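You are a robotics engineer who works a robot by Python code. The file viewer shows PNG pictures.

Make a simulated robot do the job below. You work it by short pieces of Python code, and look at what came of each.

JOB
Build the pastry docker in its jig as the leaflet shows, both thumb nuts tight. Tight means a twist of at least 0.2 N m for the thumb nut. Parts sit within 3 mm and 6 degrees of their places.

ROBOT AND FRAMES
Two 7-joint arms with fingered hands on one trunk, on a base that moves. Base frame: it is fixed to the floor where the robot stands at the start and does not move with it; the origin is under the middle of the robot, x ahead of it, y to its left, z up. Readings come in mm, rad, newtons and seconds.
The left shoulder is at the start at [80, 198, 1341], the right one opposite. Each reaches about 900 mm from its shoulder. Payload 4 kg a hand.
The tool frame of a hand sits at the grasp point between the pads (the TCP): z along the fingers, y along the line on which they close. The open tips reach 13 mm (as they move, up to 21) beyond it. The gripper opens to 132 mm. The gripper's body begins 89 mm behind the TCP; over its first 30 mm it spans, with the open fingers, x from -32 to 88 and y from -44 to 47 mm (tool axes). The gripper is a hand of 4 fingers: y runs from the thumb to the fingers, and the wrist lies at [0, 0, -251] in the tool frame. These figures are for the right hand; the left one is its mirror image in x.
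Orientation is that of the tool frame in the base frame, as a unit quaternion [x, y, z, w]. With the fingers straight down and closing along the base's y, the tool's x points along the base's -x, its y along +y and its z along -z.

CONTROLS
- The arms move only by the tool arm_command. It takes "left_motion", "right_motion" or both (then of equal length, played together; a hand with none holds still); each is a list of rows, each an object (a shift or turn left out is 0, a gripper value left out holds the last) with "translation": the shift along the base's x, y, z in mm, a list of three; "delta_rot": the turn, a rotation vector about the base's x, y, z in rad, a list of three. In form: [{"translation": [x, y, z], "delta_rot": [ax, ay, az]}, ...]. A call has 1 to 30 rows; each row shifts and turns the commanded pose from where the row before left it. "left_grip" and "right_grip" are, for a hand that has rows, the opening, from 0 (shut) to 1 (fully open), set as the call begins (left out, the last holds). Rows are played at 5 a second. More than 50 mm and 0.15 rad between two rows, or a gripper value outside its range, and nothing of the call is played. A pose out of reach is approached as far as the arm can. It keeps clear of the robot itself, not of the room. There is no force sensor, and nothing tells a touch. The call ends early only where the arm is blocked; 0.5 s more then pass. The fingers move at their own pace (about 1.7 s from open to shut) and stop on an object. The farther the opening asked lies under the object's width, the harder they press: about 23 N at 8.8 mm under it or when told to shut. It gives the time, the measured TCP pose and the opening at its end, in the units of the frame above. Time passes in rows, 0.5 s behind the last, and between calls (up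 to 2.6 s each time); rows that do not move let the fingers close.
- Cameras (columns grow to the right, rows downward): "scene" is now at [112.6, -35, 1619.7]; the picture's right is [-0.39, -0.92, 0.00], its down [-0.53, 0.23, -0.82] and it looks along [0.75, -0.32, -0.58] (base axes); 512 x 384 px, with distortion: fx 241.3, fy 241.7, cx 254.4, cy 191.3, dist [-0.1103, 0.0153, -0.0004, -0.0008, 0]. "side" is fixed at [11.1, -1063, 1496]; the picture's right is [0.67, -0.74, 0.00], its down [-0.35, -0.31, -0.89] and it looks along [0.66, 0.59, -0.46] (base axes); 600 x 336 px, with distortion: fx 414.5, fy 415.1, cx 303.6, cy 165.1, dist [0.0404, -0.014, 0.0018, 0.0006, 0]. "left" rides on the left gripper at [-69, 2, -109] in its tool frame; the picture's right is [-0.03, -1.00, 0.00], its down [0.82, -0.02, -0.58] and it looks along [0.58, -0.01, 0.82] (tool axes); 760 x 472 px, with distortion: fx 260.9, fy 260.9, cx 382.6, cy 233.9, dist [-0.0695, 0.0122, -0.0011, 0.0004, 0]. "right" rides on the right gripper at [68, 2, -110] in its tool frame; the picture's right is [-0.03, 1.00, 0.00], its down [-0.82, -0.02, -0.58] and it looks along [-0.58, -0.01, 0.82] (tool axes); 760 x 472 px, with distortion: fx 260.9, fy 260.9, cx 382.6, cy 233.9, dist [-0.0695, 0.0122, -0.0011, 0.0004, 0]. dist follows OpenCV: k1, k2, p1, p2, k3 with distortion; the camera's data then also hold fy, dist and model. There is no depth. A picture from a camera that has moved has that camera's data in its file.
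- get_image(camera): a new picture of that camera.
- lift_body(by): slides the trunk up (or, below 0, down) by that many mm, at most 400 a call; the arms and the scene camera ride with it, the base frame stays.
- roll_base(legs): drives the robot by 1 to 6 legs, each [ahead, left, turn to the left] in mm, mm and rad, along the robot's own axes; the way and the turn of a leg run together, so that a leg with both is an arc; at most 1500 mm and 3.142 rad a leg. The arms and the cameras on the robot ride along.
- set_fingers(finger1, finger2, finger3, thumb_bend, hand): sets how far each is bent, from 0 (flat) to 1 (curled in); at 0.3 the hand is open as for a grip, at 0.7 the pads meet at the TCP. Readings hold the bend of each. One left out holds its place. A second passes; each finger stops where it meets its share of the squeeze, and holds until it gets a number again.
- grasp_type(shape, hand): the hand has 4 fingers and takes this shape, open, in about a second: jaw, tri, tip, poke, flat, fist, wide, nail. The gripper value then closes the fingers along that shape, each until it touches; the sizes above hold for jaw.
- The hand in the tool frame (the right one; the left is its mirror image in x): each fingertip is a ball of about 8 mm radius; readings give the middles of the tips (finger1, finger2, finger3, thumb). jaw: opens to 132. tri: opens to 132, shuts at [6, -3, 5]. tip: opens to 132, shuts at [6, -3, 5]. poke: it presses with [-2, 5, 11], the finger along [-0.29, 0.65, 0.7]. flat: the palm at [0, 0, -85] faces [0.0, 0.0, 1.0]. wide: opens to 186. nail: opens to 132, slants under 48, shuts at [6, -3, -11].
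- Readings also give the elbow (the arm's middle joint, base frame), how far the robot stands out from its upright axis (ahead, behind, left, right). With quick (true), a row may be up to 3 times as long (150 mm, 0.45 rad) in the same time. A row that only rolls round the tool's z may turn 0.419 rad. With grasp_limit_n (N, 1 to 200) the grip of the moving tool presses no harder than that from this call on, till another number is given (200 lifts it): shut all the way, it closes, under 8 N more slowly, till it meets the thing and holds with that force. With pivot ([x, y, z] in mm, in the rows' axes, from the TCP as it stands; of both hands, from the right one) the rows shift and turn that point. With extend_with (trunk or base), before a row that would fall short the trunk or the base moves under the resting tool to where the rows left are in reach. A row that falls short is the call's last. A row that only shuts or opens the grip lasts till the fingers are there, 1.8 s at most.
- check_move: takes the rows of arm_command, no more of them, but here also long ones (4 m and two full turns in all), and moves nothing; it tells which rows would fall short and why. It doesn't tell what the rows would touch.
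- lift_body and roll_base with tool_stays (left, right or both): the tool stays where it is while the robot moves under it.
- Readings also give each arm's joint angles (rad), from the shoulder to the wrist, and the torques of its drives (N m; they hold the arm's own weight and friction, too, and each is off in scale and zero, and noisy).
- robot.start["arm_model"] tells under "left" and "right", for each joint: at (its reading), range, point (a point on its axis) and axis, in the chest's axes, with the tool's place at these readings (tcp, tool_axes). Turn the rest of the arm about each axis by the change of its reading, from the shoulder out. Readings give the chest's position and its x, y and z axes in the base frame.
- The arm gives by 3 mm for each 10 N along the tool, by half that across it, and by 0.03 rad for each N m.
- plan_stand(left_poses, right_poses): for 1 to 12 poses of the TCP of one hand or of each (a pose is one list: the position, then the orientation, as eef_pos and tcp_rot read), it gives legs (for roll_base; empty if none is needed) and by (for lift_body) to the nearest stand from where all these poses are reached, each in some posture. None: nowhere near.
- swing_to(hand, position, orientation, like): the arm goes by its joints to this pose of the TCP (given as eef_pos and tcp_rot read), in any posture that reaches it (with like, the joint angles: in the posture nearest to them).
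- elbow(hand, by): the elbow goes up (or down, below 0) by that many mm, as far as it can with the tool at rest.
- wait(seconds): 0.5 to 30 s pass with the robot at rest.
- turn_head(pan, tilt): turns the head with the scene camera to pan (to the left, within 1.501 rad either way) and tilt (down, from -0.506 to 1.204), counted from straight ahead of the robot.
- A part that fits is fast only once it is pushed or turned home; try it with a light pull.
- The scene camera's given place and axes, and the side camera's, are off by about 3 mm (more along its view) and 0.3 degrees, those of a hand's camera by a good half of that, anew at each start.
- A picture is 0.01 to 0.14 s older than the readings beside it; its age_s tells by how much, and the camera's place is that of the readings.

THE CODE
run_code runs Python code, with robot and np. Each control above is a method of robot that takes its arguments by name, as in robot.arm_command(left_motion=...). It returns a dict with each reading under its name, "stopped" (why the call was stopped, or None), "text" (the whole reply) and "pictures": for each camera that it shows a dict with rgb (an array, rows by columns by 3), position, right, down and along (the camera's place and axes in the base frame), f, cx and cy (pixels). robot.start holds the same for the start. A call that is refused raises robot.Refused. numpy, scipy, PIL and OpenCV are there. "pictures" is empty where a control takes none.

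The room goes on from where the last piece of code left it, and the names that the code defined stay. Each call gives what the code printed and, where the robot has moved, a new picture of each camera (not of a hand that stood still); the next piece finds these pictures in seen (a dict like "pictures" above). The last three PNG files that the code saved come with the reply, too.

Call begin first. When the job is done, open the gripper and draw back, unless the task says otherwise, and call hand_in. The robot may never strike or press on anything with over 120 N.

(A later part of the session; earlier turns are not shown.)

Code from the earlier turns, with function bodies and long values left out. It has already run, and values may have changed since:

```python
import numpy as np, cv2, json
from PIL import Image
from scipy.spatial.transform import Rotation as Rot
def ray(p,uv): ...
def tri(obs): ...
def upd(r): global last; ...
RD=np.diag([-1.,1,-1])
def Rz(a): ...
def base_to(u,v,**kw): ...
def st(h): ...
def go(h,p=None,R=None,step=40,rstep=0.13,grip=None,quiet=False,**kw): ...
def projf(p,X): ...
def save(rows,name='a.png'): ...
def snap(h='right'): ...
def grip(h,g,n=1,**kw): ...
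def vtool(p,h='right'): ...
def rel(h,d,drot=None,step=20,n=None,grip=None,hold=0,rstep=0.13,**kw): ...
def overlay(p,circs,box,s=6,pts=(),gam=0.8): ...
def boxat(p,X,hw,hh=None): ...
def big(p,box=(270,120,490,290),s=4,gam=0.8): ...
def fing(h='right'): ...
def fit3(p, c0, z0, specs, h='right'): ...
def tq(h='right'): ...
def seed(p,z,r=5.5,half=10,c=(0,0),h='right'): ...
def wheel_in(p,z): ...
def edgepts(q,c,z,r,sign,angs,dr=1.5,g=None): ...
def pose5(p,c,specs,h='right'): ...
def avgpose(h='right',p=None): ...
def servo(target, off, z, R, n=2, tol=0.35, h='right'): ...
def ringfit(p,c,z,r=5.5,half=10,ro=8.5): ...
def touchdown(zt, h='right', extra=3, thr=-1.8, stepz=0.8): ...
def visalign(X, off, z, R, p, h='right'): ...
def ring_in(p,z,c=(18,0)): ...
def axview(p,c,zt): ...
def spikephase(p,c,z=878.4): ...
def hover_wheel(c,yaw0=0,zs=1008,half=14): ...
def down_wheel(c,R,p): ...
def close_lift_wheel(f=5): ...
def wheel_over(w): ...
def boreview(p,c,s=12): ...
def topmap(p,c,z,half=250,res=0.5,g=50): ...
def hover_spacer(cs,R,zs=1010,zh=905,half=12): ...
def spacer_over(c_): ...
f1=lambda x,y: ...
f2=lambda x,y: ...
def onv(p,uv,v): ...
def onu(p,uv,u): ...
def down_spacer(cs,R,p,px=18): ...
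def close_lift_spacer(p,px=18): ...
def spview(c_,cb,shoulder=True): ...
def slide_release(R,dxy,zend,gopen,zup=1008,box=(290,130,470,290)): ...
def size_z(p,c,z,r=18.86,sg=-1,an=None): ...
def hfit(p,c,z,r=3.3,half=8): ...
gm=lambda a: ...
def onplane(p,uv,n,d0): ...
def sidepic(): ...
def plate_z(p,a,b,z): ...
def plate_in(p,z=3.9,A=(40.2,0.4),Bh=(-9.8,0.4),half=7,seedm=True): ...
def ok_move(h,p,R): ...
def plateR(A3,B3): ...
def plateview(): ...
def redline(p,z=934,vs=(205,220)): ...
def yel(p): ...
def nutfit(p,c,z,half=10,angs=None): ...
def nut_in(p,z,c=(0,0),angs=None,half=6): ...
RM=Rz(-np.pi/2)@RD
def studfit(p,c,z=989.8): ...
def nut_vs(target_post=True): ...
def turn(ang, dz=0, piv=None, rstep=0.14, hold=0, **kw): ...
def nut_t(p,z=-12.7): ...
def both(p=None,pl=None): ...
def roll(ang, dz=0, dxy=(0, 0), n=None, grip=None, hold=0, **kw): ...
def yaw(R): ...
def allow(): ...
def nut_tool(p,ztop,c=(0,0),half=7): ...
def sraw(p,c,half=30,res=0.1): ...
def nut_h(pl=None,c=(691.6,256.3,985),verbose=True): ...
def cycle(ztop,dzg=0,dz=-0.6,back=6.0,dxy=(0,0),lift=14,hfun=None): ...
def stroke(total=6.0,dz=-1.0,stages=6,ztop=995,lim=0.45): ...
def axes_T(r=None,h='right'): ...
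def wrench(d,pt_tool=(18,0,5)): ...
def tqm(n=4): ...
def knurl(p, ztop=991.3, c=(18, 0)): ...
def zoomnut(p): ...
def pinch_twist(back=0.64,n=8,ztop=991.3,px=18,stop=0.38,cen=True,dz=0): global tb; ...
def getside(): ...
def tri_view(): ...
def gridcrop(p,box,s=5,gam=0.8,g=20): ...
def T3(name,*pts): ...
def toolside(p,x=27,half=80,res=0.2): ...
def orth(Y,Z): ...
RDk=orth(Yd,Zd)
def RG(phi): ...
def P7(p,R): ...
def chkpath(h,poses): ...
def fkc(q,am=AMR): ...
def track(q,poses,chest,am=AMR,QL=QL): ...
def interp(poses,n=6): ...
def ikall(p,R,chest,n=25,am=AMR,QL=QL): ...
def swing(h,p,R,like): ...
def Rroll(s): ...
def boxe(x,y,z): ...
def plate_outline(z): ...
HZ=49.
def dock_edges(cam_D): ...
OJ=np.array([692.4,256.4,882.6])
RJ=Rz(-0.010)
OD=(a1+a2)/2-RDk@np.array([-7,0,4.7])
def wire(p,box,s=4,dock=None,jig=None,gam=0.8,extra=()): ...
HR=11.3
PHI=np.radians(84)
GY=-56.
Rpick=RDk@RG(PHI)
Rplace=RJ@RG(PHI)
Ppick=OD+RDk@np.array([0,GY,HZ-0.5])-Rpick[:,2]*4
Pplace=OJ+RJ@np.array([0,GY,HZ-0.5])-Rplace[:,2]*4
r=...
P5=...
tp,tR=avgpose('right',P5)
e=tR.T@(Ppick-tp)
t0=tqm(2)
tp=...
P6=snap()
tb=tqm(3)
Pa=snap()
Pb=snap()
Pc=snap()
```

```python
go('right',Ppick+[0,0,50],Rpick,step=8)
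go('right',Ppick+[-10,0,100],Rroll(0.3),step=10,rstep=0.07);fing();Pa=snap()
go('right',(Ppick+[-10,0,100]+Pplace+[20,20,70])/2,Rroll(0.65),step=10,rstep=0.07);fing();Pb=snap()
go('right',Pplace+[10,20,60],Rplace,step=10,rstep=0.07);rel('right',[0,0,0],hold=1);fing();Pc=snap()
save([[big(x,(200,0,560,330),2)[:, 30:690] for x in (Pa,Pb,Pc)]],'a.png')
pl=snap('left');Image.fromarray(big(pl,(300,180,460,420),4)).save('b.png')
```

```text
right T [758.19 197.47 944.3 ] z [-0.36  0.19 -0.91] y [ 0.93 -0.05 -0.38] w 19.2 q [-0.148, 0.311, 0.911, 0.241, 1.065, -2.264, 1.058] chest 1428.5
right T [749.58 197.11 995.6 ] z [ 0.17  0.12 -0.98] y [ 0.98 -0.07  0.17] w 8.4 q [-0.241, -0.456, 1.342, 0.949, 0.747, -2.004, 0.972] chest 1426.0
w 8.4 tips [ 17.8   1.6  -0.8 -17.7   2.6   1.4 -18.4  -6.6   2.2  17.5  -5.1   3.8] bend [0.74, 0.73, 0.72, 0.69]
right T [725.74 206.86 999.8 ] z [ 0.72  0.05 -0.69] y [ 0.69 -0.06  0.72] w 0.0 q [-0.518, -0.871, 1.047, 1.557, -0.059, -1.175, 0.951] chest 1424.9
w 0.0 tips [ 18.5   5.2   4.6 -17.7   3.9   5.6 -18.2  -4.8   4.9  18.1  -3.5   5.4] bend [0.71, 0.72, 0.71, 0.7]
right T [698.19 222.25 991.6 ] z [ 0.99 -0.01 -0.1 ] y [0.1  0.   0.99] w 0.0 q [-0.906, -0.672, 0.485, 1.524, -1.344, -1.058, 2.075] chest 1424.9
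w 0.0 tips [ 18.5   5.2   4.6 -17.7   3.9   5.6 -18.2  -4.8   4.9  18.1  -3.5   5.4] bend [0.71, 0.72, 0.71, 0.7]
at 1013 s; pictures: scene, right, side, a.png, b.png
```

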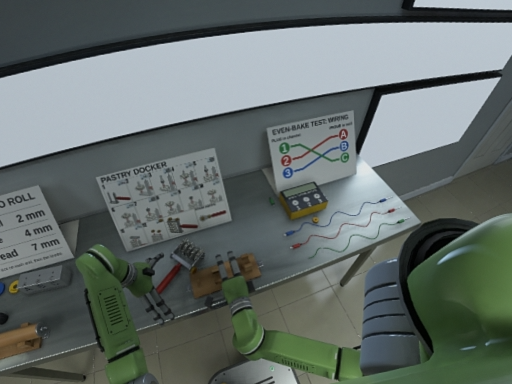

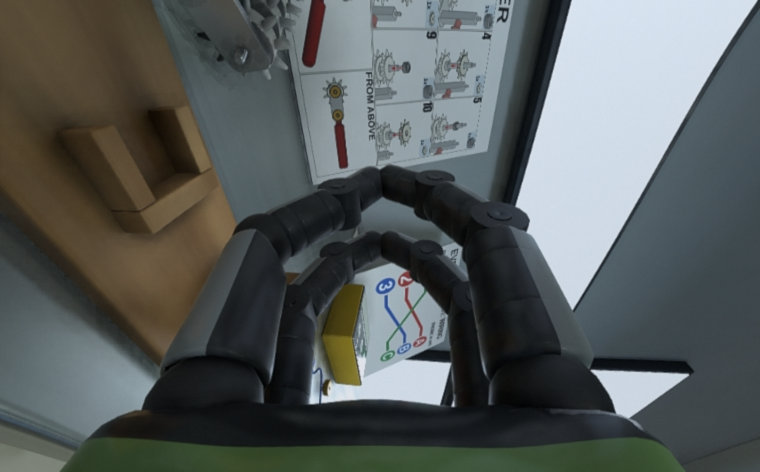

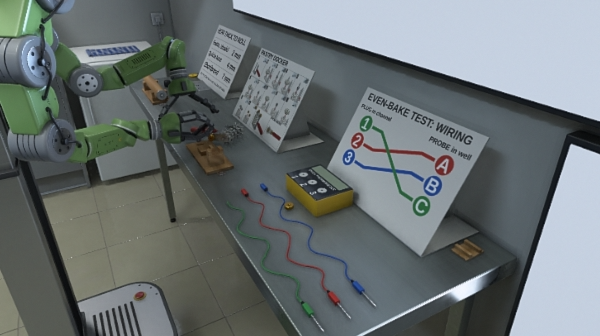

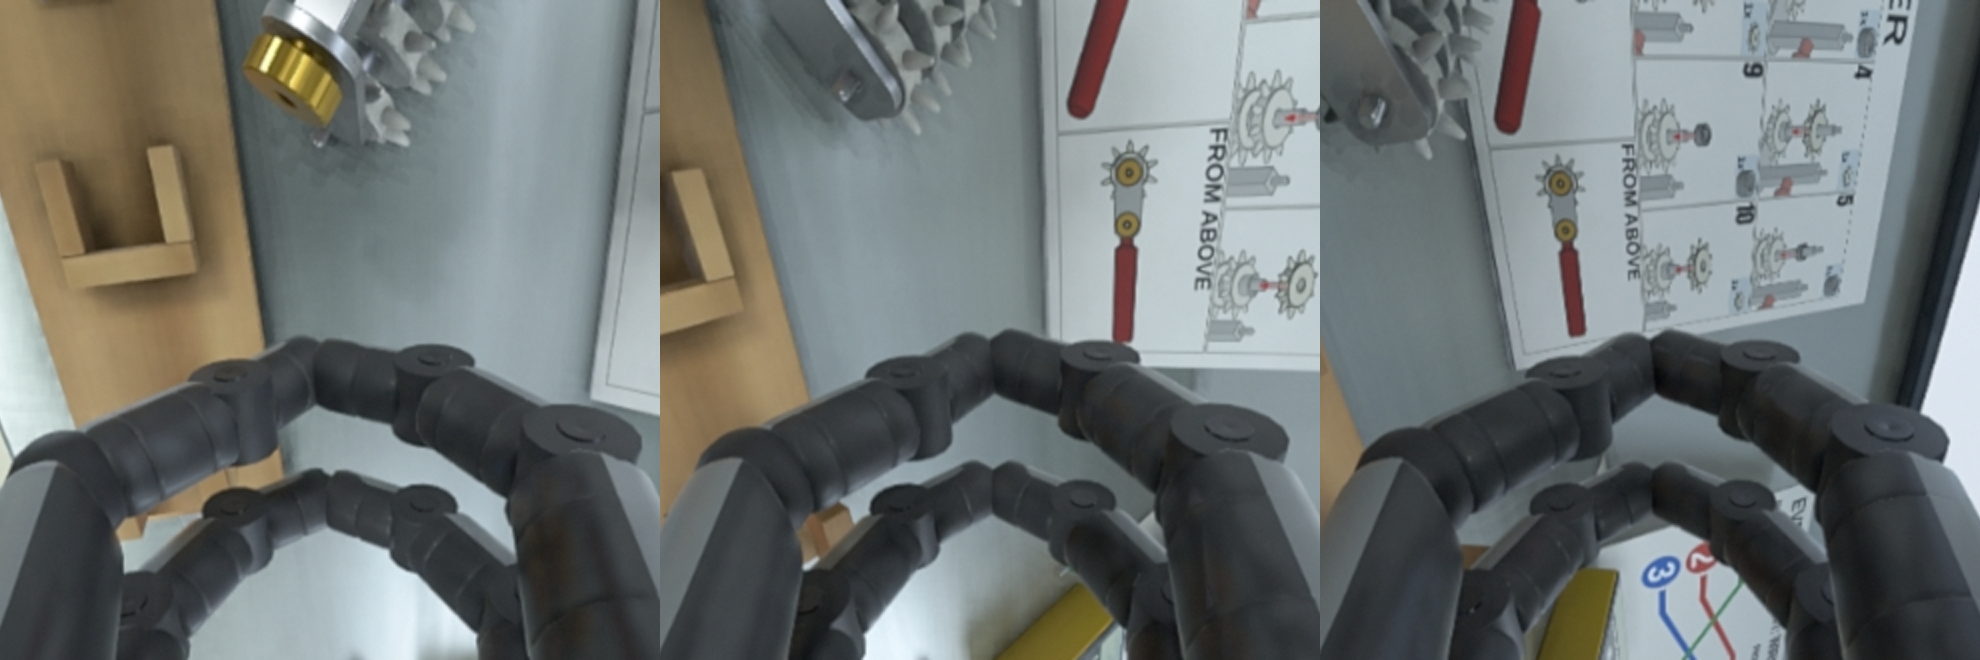

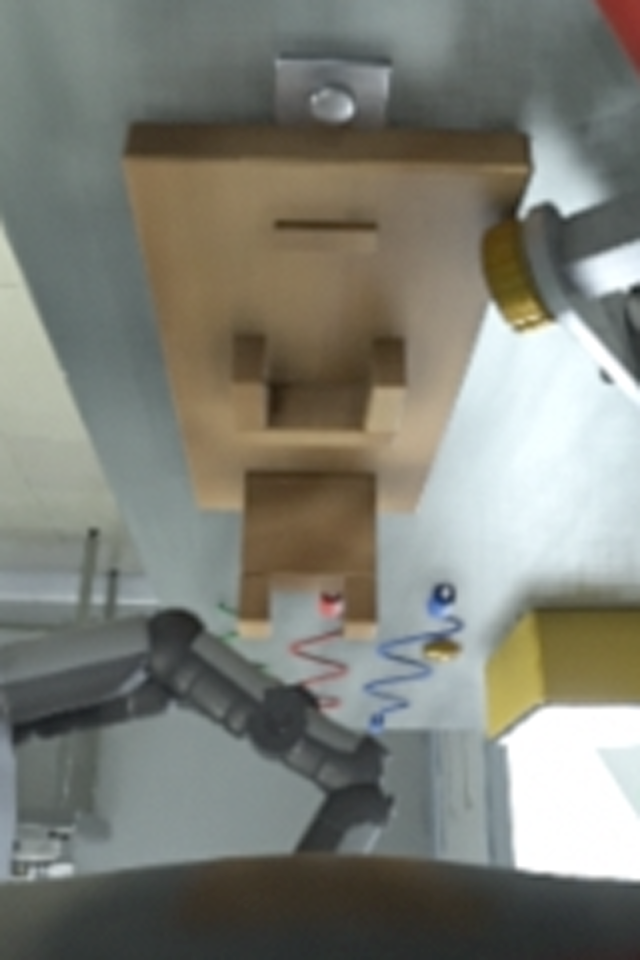

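```python
pl=snap('left');Image.fromarray(pl['rgb']).save('c.png')
go('right',Pplace+[10,20,130],Rplace,step=25,quiet=True)
go('right',[730,240,1070],Rroll(0.65),quiet=True);go('right',[770,270,1040],RM,grip=1.0)
P1=snap();sc=robot.get_image(camera='scene');sc=sc['pictures']['scene'] if 'pictures' in sc else sc
Image.fromarray(cv2.resize(sc['rgb'][215:335,110:270],None,fx=7,fy=7,interpolation=cv2.INTER_CUBIC)).save('a.png')
Image.fromarray(big(pl,(380,60,700,330),3)).save('b.png')
```

```text
right T [ 767.54  270.78 1038.6 ] z [-0.01 -0.01 -1.  ] y [ 1.   -0.   -0.01] w 131.4 q [-0.426, 0.003, 1.304, 0.522, 0.85, -2.316, 1.272] chest 1425.4
at 1018 s; pictures: scene, right, side, c.png, a.png, b.png
```

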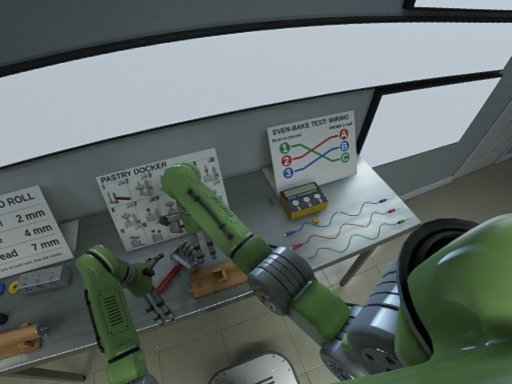

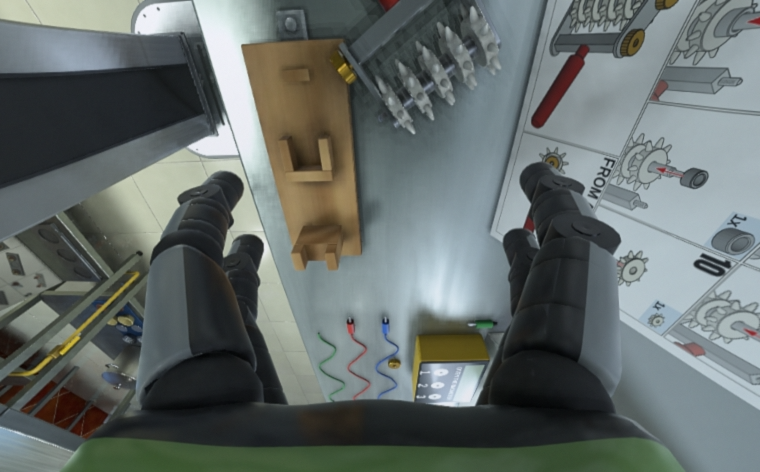

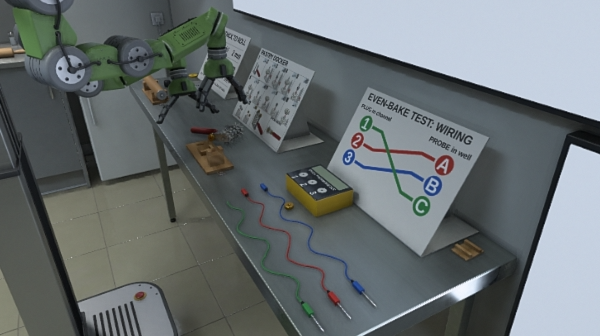

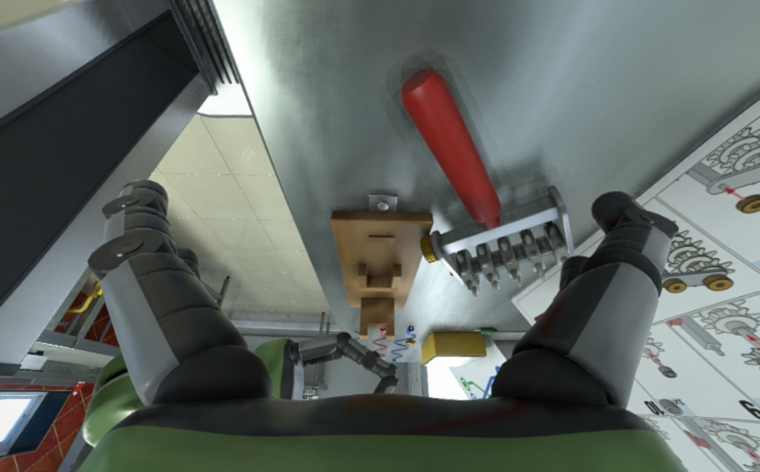

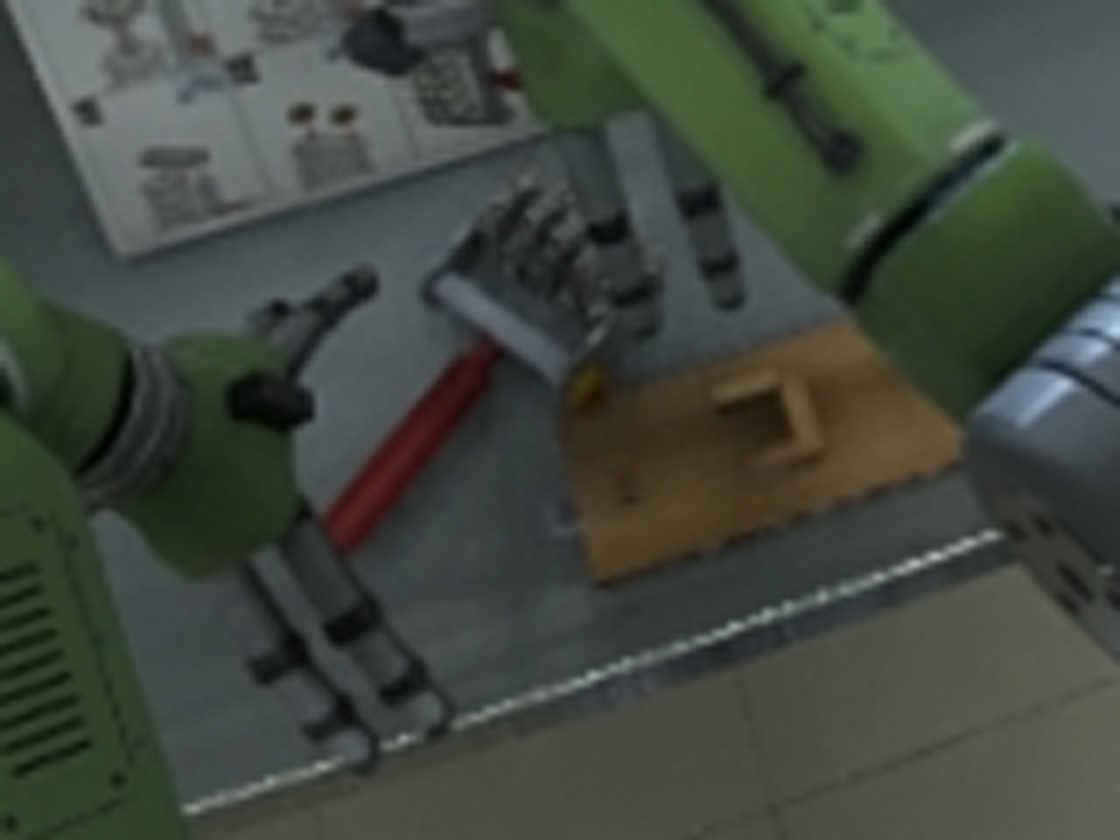

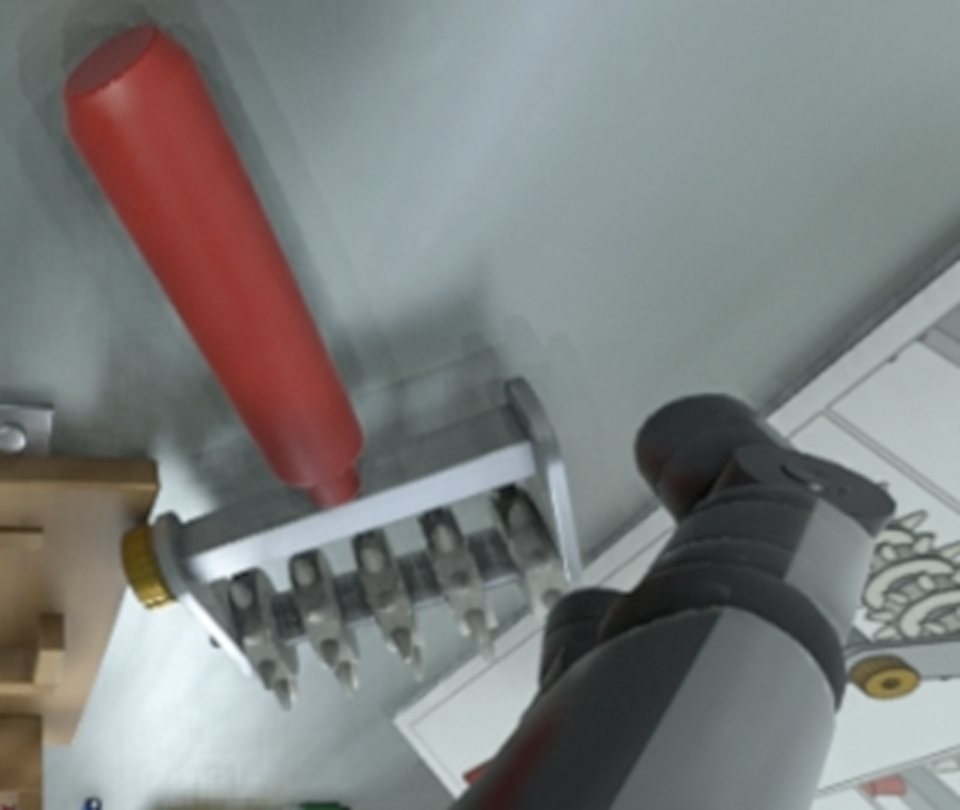

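```python
r=base_to(254.8,475);st('left');st('right')
go('right',[790,390,1010],Rz(0.5)@RM);rel('right',[0,0,0],hold=1);P1=snap()
go('right',[770,370,1010],Rz(0.5)@RD);rel('right',[0,0,0],hold=1);P2=snap()
Image.fromarray(gridcrop(P1,(260,20,520,280),5)).save('a.png')
Image.fromarray(gridcrop(P2,(260,60,560,280),5)).save('b.png')
```

```text
base T [253.88 473.91   0.  ] -0.32 None
left T [692.19 625.89 939.  ] z [ 0.   -0.36 -0.93] y [-1. -0. -0.] w 184.0 q [0.136, -0.225, 0.592, 1.51, 2.59, 2.435, -0.939] chest 1425.4
right T [ 769.41  469.23 1039.2 ] z [ 0.   -0.01 -1.  ] y [ 1. -0.  0.] w 131.4 q [-0.428, 0.005, 1.302, 0.524, 0.848, -2.314, 1.271] chest 1425.4
right T [ 788.6  387.9 1011.3] z [-0.01  0.   -1.  ] y [ 0.88  0.48 -0.01] w 131.4 q [-0.251, -0.01, 1.164, 0.667, 0.848, -2.304, 0.588] chest 1424.5
right T [ 769.95  368.85 1008.4 ] z [ 0.  0. -1.] y [-0.48  0.88  0.  ] w 131.4 q [-0.222, -0.063, 1.018, 0.981, 0.993, -2.505, -0.874] chest 1421.0
at 1026 s; pictures: scene, right, left, side, a.png, b.png
```

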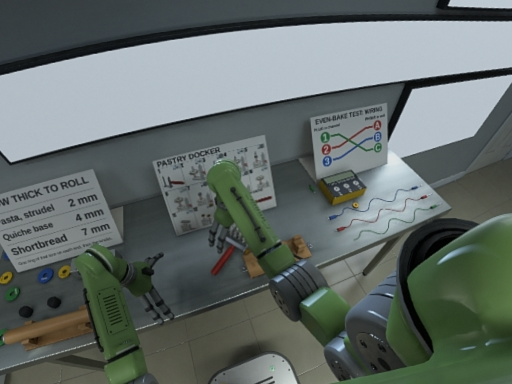

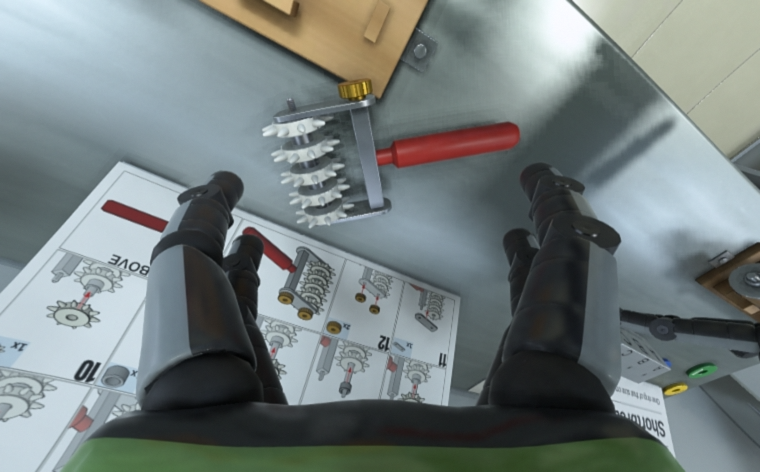

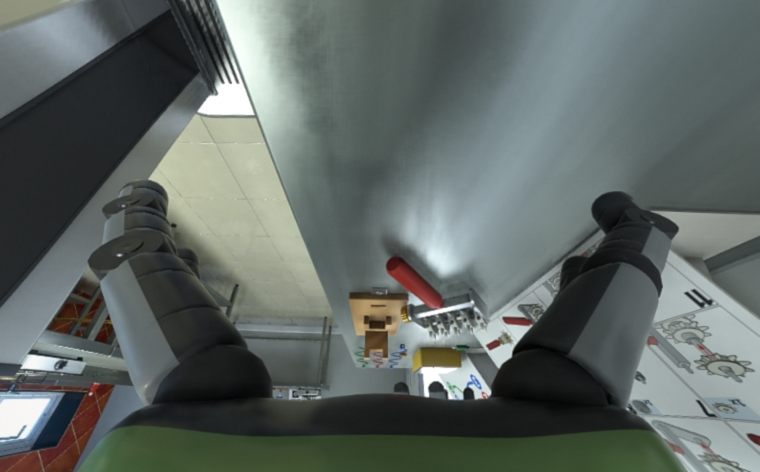

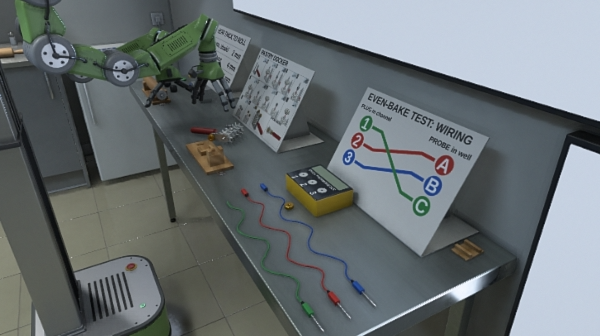

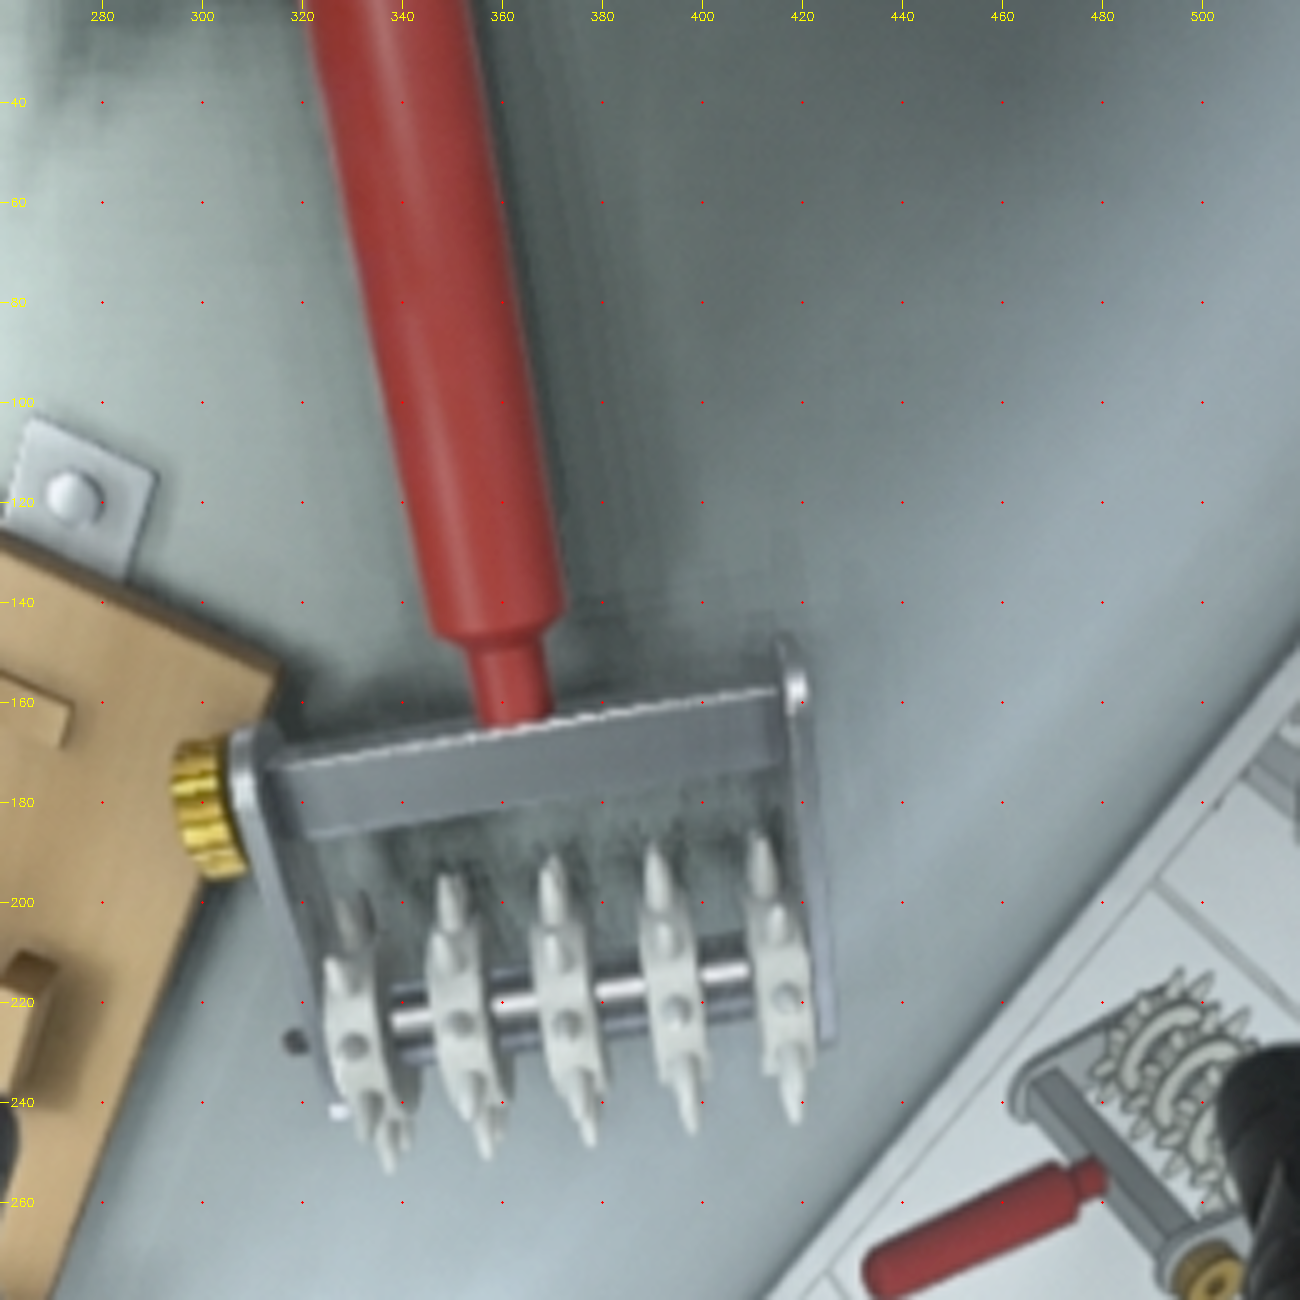

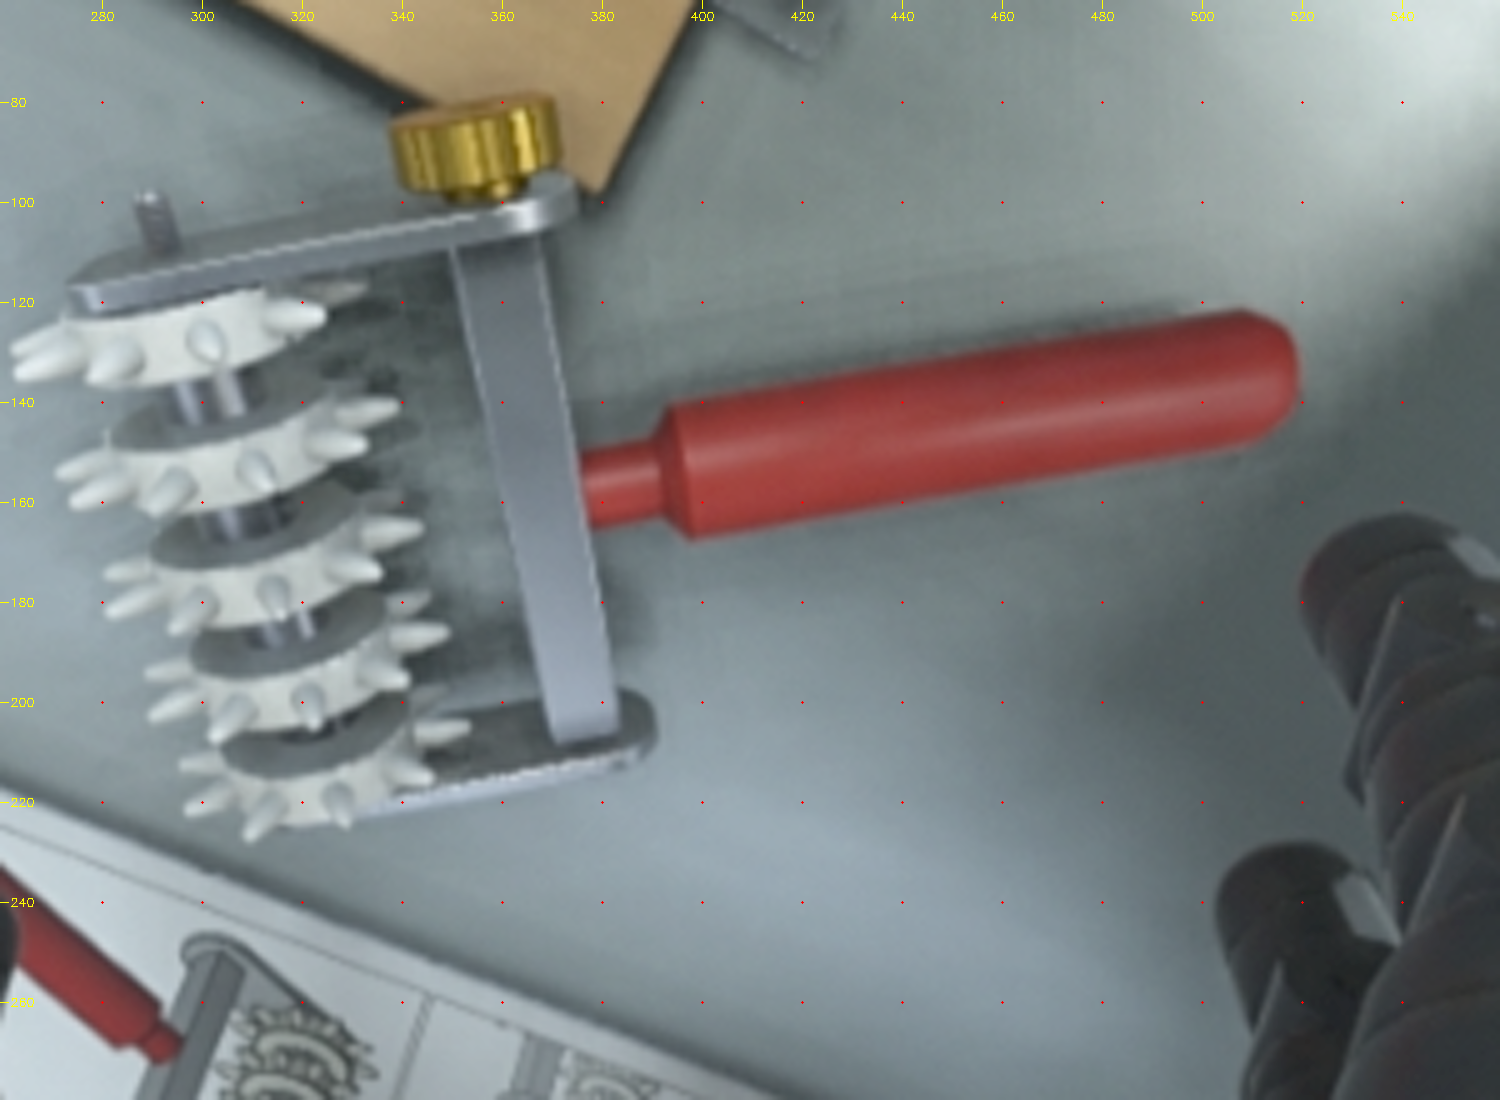

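```python
from scipy.optimize import least_squares
def redm(p):
    a=p['rgb'].astype(np.float32);return (a[...,0]-(a[...,1]+a[...,2])/2)/(a.sum(-1)+40)
def sil(cam,O,R,ys,hr,hz):
    c=R.T@(cam-O);d=np.array([c[0],c[2]-hz]);L=np.linalg.norm(d);a0=np.arctan2(d[1],d[0]);da=np.arccos(hr/L)
    return [np.array([[hr*np.cos(a),y,hz+hr*np.sin(a)] for y in ys])@R.T+O for a in (a0-da,a0+da)]
def handle_pts(p,O,R,ys=np.arange(-32,-120,-6),rng=9):
    m=redm(p);S=sil(np.array(p['position']),O,R,ys,HR,HZ);U=[projf(p,s) for s in S];out=[]
    for k in (0,1):
        for i in range(len(ys)):
            n=U[k][i]-U[1-k][i];n/=np.linalg.norm(n);t=np.arange(-rng,rng,0.1);xy=U[k][i]+t[:,None]*n
            if xy.min()<1 or xy[:,0].max()>758 or xy[:,1].max()>470: continue
            v=cv2.remap(m,xy[:,0][None].astype(np.float32),xy[:,1][None].astype(np.float32),cv2.INTER_LINEAR)[0]
            if v[:10].mean()<0.2 or v[-10:].mean()>0.1: continue
            th=(v[:30].mean()*0.4+v[-20:].mean()*0.6);j=np.where(v<th)[0][0];out.append(xy[j])
    return np.array(out)
def fitdock(O,R,views,free=False,prior=None):
    # views: (picture, [(model point, pixel)], use handle)
    global HR,HZ
    for it in range(2):
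        HP=[handle_pts(p,O,R) if uh else np.zeros((0,2)) for p,_,uh in views]
        RY=[[ray(p,uv) for uv in hp] for (p,_,_),hp in zip(views,HP)]
        def res(x):
            R1=Rot.from_rotvec(x[3:6]/100).as_matrix()@R;O1=O+x[:3];hr,hz=(x[6],x[7]) if free else (HR,HZ);r=[]
            for (p,pts,_),ry in zip(views,RY):
                for X,uv in pts:
                    Xw=O1+R1@np.array(X,float);r+=list((projf(p,Xw)[0]-uv)*np.linalg.norm(Xw-p['position'])/261)
                a=O1+R1@np.array([0,0,hz]);dY=R1[:,1]
                for o,d in ry:
                    n=np.cross(d,dY);r.append(0.5*(abs((o-a)@n)/np.linalg.norm(n)-hr))
            return np.r_[r,x[:6]*0.01]
        s=least_squares(res,np.r_[np.zeros(6),[HR,HZ] if free else []],loss='soft_l1',f_scale=0.7);x=s.x
        R=Rot.from_rotvec(x[3:6]/100).as_matrix()@R;O=O+x[:3]
        if free: print('HR,HZ',x[6:])
    print('rms',np.sqrt(np.mean(s.fun**2)).round(2),'n',[len(h) for h in HP]);return O,R
def px(o,q,s=5): return np.array(o)+np.array(q)/s-0.5
Za,Zb=4.5,93.5
V1=[((-7,-7,Za),px((260,20),(781,691))),((-7,7,Za),px((260,20),(790,763))),((-7,-7,Zb),px((260,20),(272,769))),((-7,7,Zb),px((260,20),(297,840)))]
V2=[((-7,-7,Za),px((260,60),(620,733))),((-7,7,Za),px((260,60),(553,742))),((-7,-7,Zb),px((260,60),(537,236))),((-7,7,Zb),px((260,60),(452,250)))]
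C=[tri([(P1,a[1]),(P2,b[1])]) for a,b in zip(V1,V2)];print(C)
C=[c[0] for c in C];hs=tri([(P1,px((260,20),(498,615))),(P2,px((260,60),(682,473)))]);print(hs)
R0=orth(C[1]+C[3]-C[0]-C[2],C[2]+C[3]-C[0]-C[1]);Zt=C[2]+C[3]-C[0]-C[1];Zt/=np.linalg.norm(Zt);Yt=np.cross(Zt,[0,0,-1.]);R0=orth(Yt,Zt)
O0=np.mean(C,0)-R0@np.array([-7,0,49])
OD,RDk=fitdock(O0,R0,[(P1,V1,1),(P2,V2,1)],free=True);print(OD,RDk)
save([[wire(P1,(260,20,480,280),4,(OD,RDk)),wire(P2,(255,30,530,290),4,(OD,RDk))]],'a.png')
```

```text
[(array([817.82, 395.77, 896.52]), [0.68, 0.68]), (array([825.86, 385.26, 896.11]), [0.87, 0.87]), (array([744.67, 344.16, 899.98]), [0.34, 0.34]), (array([752.76, 333.26, 899.73]), [0.75, 0.75])]
(array([769.77, 383.45, 889.67]), [0.39, 0.39])
HR,HZ [11.92 50.29]
HR,HZ [11.89 50.23]
rms 0.31 n [30, 30]
[825.3  392.21 889.7 ] [[ 0.03  0.58 -0.82]
 [-0.1  -0.81 -0.58]
 [-0.99  0.1   0.03]]
at 1026 s; pictures: a.png
```

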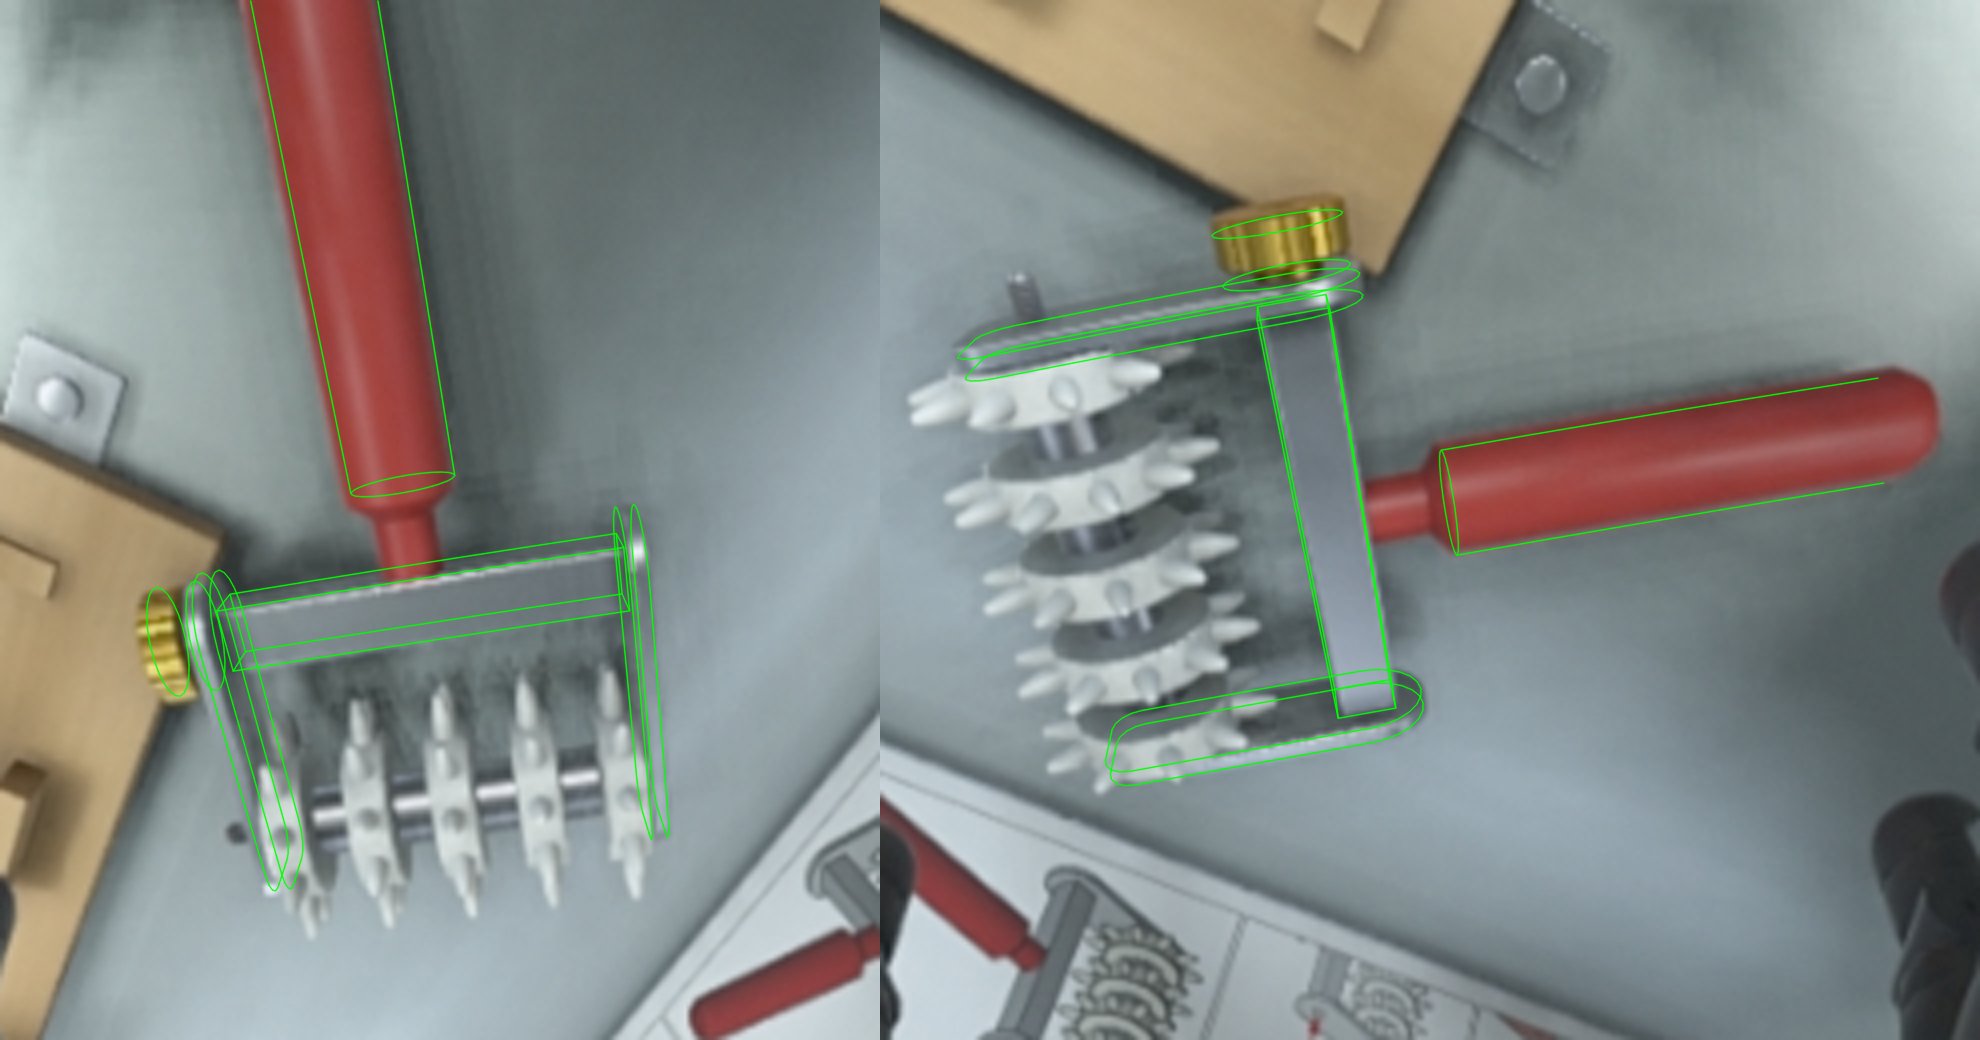

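```python
HR=11.9;OD=OD+RDk[:,2]*1.2
print(tri([(P1,px((260,20),(276,678))),(P2,px((260,60),(598,190)))]))
print(tri([(P1,px((260,20),(155,479))),(P2,px((260,60),(812,58)))]))
RA=np.stack([-RDk[:,1],-RDk[:,2],RDk[:,0]],1);print(np.linalg.det(RA))
PA=OD+RDk@np.array([-8,17,52.])
print(PA)
OD2=np.array([742,470,891.5]);RD2=orth(np.array([0,1,0.097]),np.array([1.,0,0]));RA2=np.stack([-RD2[:,1],-RD2[:,2],RD2[:,0]],1);PA2=OD2+RD2@np.array([-8,17,52.])
r=chkpath('right',[(PA-RA[:,2]*70,RA),(PA,RA),(PA+[0,0,30],RA),(PA2+[0,0,30],RA2),(PA2,RA2)])
go('right',PA-RA[:,2]*80,RA,grip=1.0);go('right',PA-RA[:,2]*45,RA,step=15);rel('right',[0,0,0],hold=1)
P3=snap();Image.fromarray(wire(P3,(180,0,580,330),3,(OD,RDk),(OJ,RJ))).save('a.png')
```

```text
(array([737.71, 350.62, 877.06]), [0.5, 0.5])
(array([705.27, 372.74, 870.02]), [0.85, 0.85])
1.0000000000000004
[791.49 348.46 900.93]
21 every row is in reach
right fingertips at the last pose, as now bent (base frame): [[830.0, 225.0, 894.0], [841.0, 259.0, 898.0], [982.0, 214.0, 898.0], [971.0, 180.0, 894.0]]
right T [789.31 356.39 981.  ] z [ 0.03 -0.1  -0.99] y [ 0.81  0.58 -0.03] w 131.4 q [-0.246, -0.051, 1.103, 0.738, 0.686, -2.232, 0.389] chest 1421.0
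right T [789.52 352.15 946.2 ] z [ 0.03 -0.1  -0.99] y [ 0.81  0.58 -0.03] w 131.4 q [-0.234, -0.038, 1.004, 0.737, 0.604, -2.08, 0.298] chest 1427.1
at 1030 s; pictures: scene, right, side, a.png
```

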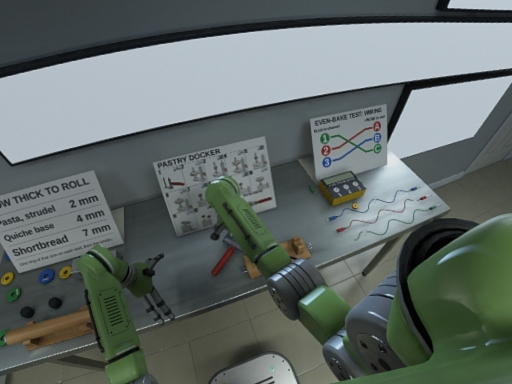

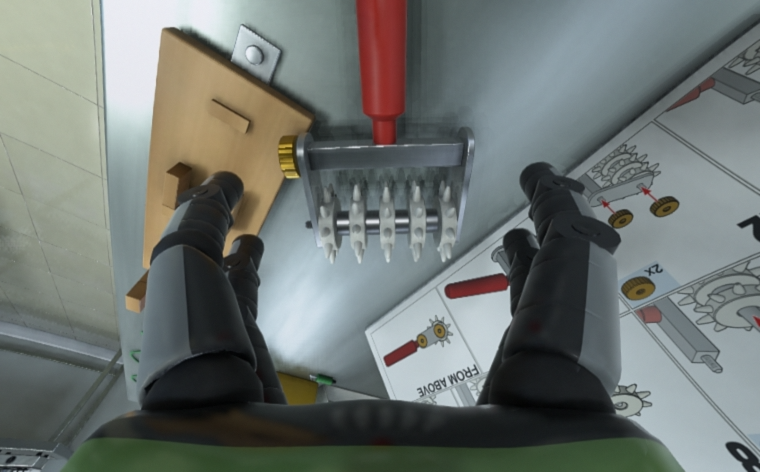

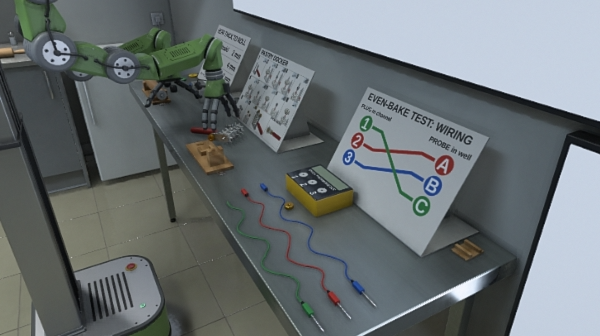

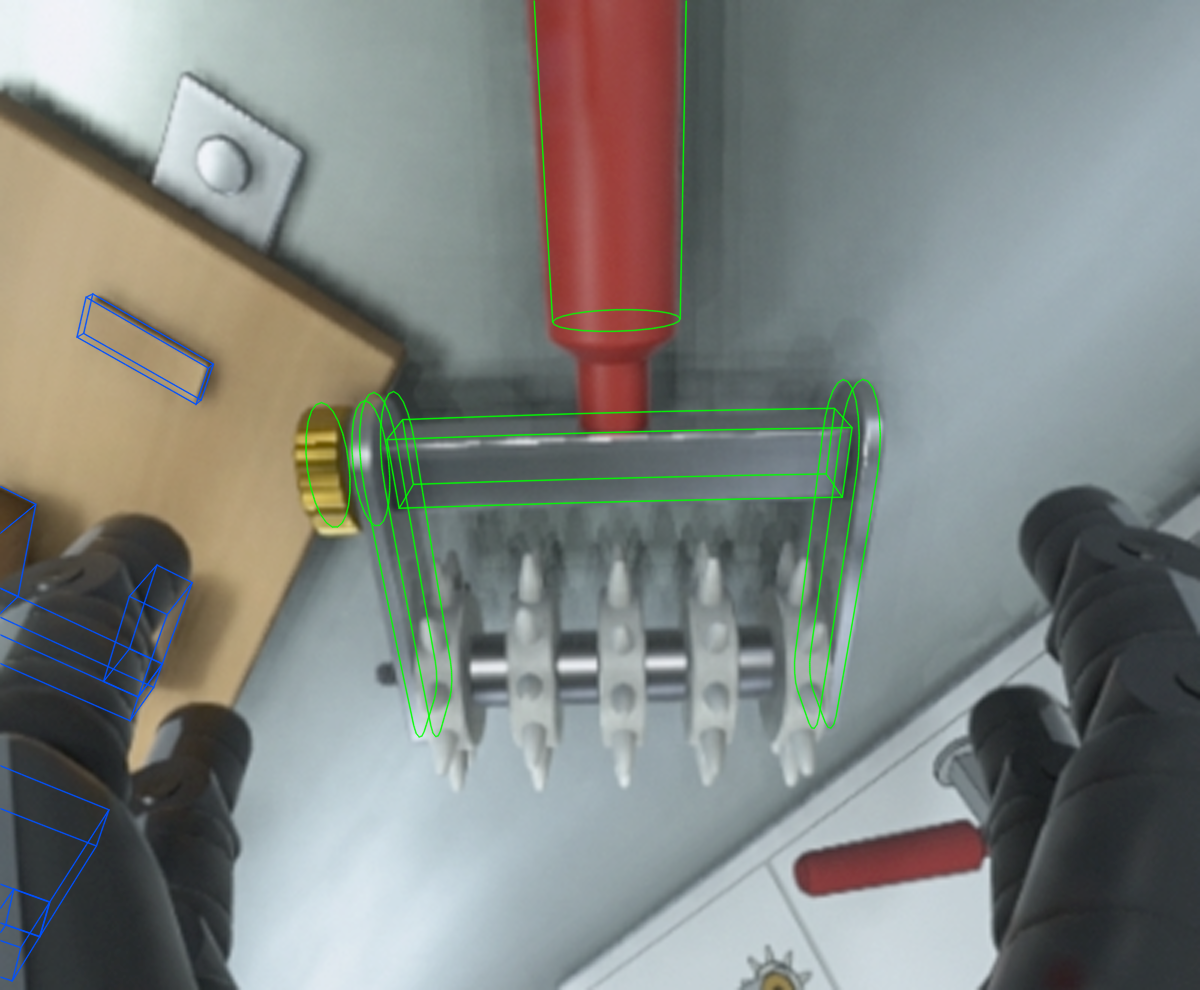

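```python
Za,Zb=4.0,94.0
V3=[((-7,-7,Za),px((180,0),(858,430),3)),((-7,7,Za),px((180,0),(850,494),3)),((-7,-7,Zb),px((180,0),(383,444),3)),((-7,7,Zb),px((180,0),(392,509),3))]
def fitpos(O,R,views,yaw_=True):
    HP=[handle_pts(p,O,R) if uh else [] for p,_,uh in views];RY=[[ray(p,uv) for uv in hp] for (p,_,_),hp in zip(views,HP)]
    def res(x):
        R1=Rz(x[3]/100)@R;O1=O+x[:3];r=[]
        for (p,pts,_),ry in zip(views,RY):
            for X,uv in pts:
                Xw=O1+R1@np.array(X,float);r+=list((projf(p,Xw)[0]-uv)*np.linalg.norm(Xw-p['position'])/261)
            a=O1+R1@np.array([0,0,HZ]);dY=R1[:,1]
            for o,d in ry:
                n=np.cross(d,dY);r.append(0.4*(abs((o-a)@n)/np.linalg.norm(n)-HR))
        return np.array(r)
    s=least_squares(res,np.zeros(4));print('d',s.x.round(1),'rms',np.sqrt(np.mean(s.fun**2)).round(2));return O+s.x[:3],Rz(s.x[3]/100)@R
OD,RDk=fitpos(OD,RDk,[(P3,V3,1)]);print(OD)
Image.fromarray(wire(P3,(240,60,520,290),4,(OD,RDk),(OJ,RJ))).save('a.png')
```

```text
d [-1.1  1.6  3.7  1. ] rms 0.37
[823.17 393.08 893.46]
at 1030 s; pictures: a.png
```

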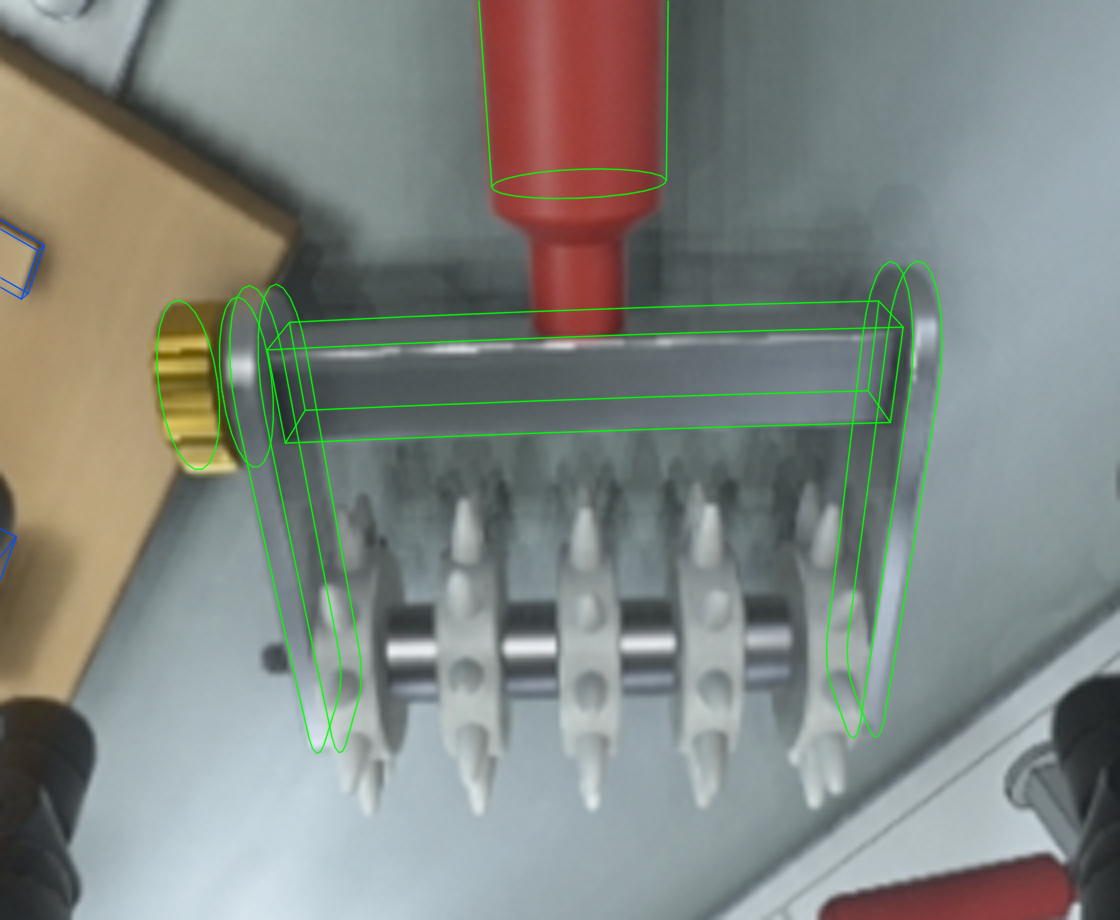

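```python
RA=np.stack([-RDk[:,1],-RDk[:,2],RDk[:,0]],1);GA=np.array([-6.5,17.5,53.])
PA=OD+RDk@GA
tp,tR=vtool(P3);rel('right',PA-RA[:,2]*14-tp,Rot.from_matrix(RA@tR.T).as_rotvec(),step=8,hold=1)
P4=snap();tp,tR=avgpose('right',P4);print(RA.T@(PA-tp));t0=tq()
rel('right',RA[:,2]*(RA.T@(PA-tp))[2],step=4,hold=1);print(wrench(tq()-t0,(0,0,5)).round(1))
P4=snap();print(RA.T@(PA-avgpose('right',P4)[0]))
Image.fromarray(wire(P4,(180,0,580,330),3,(OD,RDk))).save('a.png')
```

```text
[ 0.2  -0.68 13.13]
[-0.1  0.2  0.4  0.1]
[ 0.67 -1.46  1.18]
at 1032 s; pictures: scene, right, side, a.png
```

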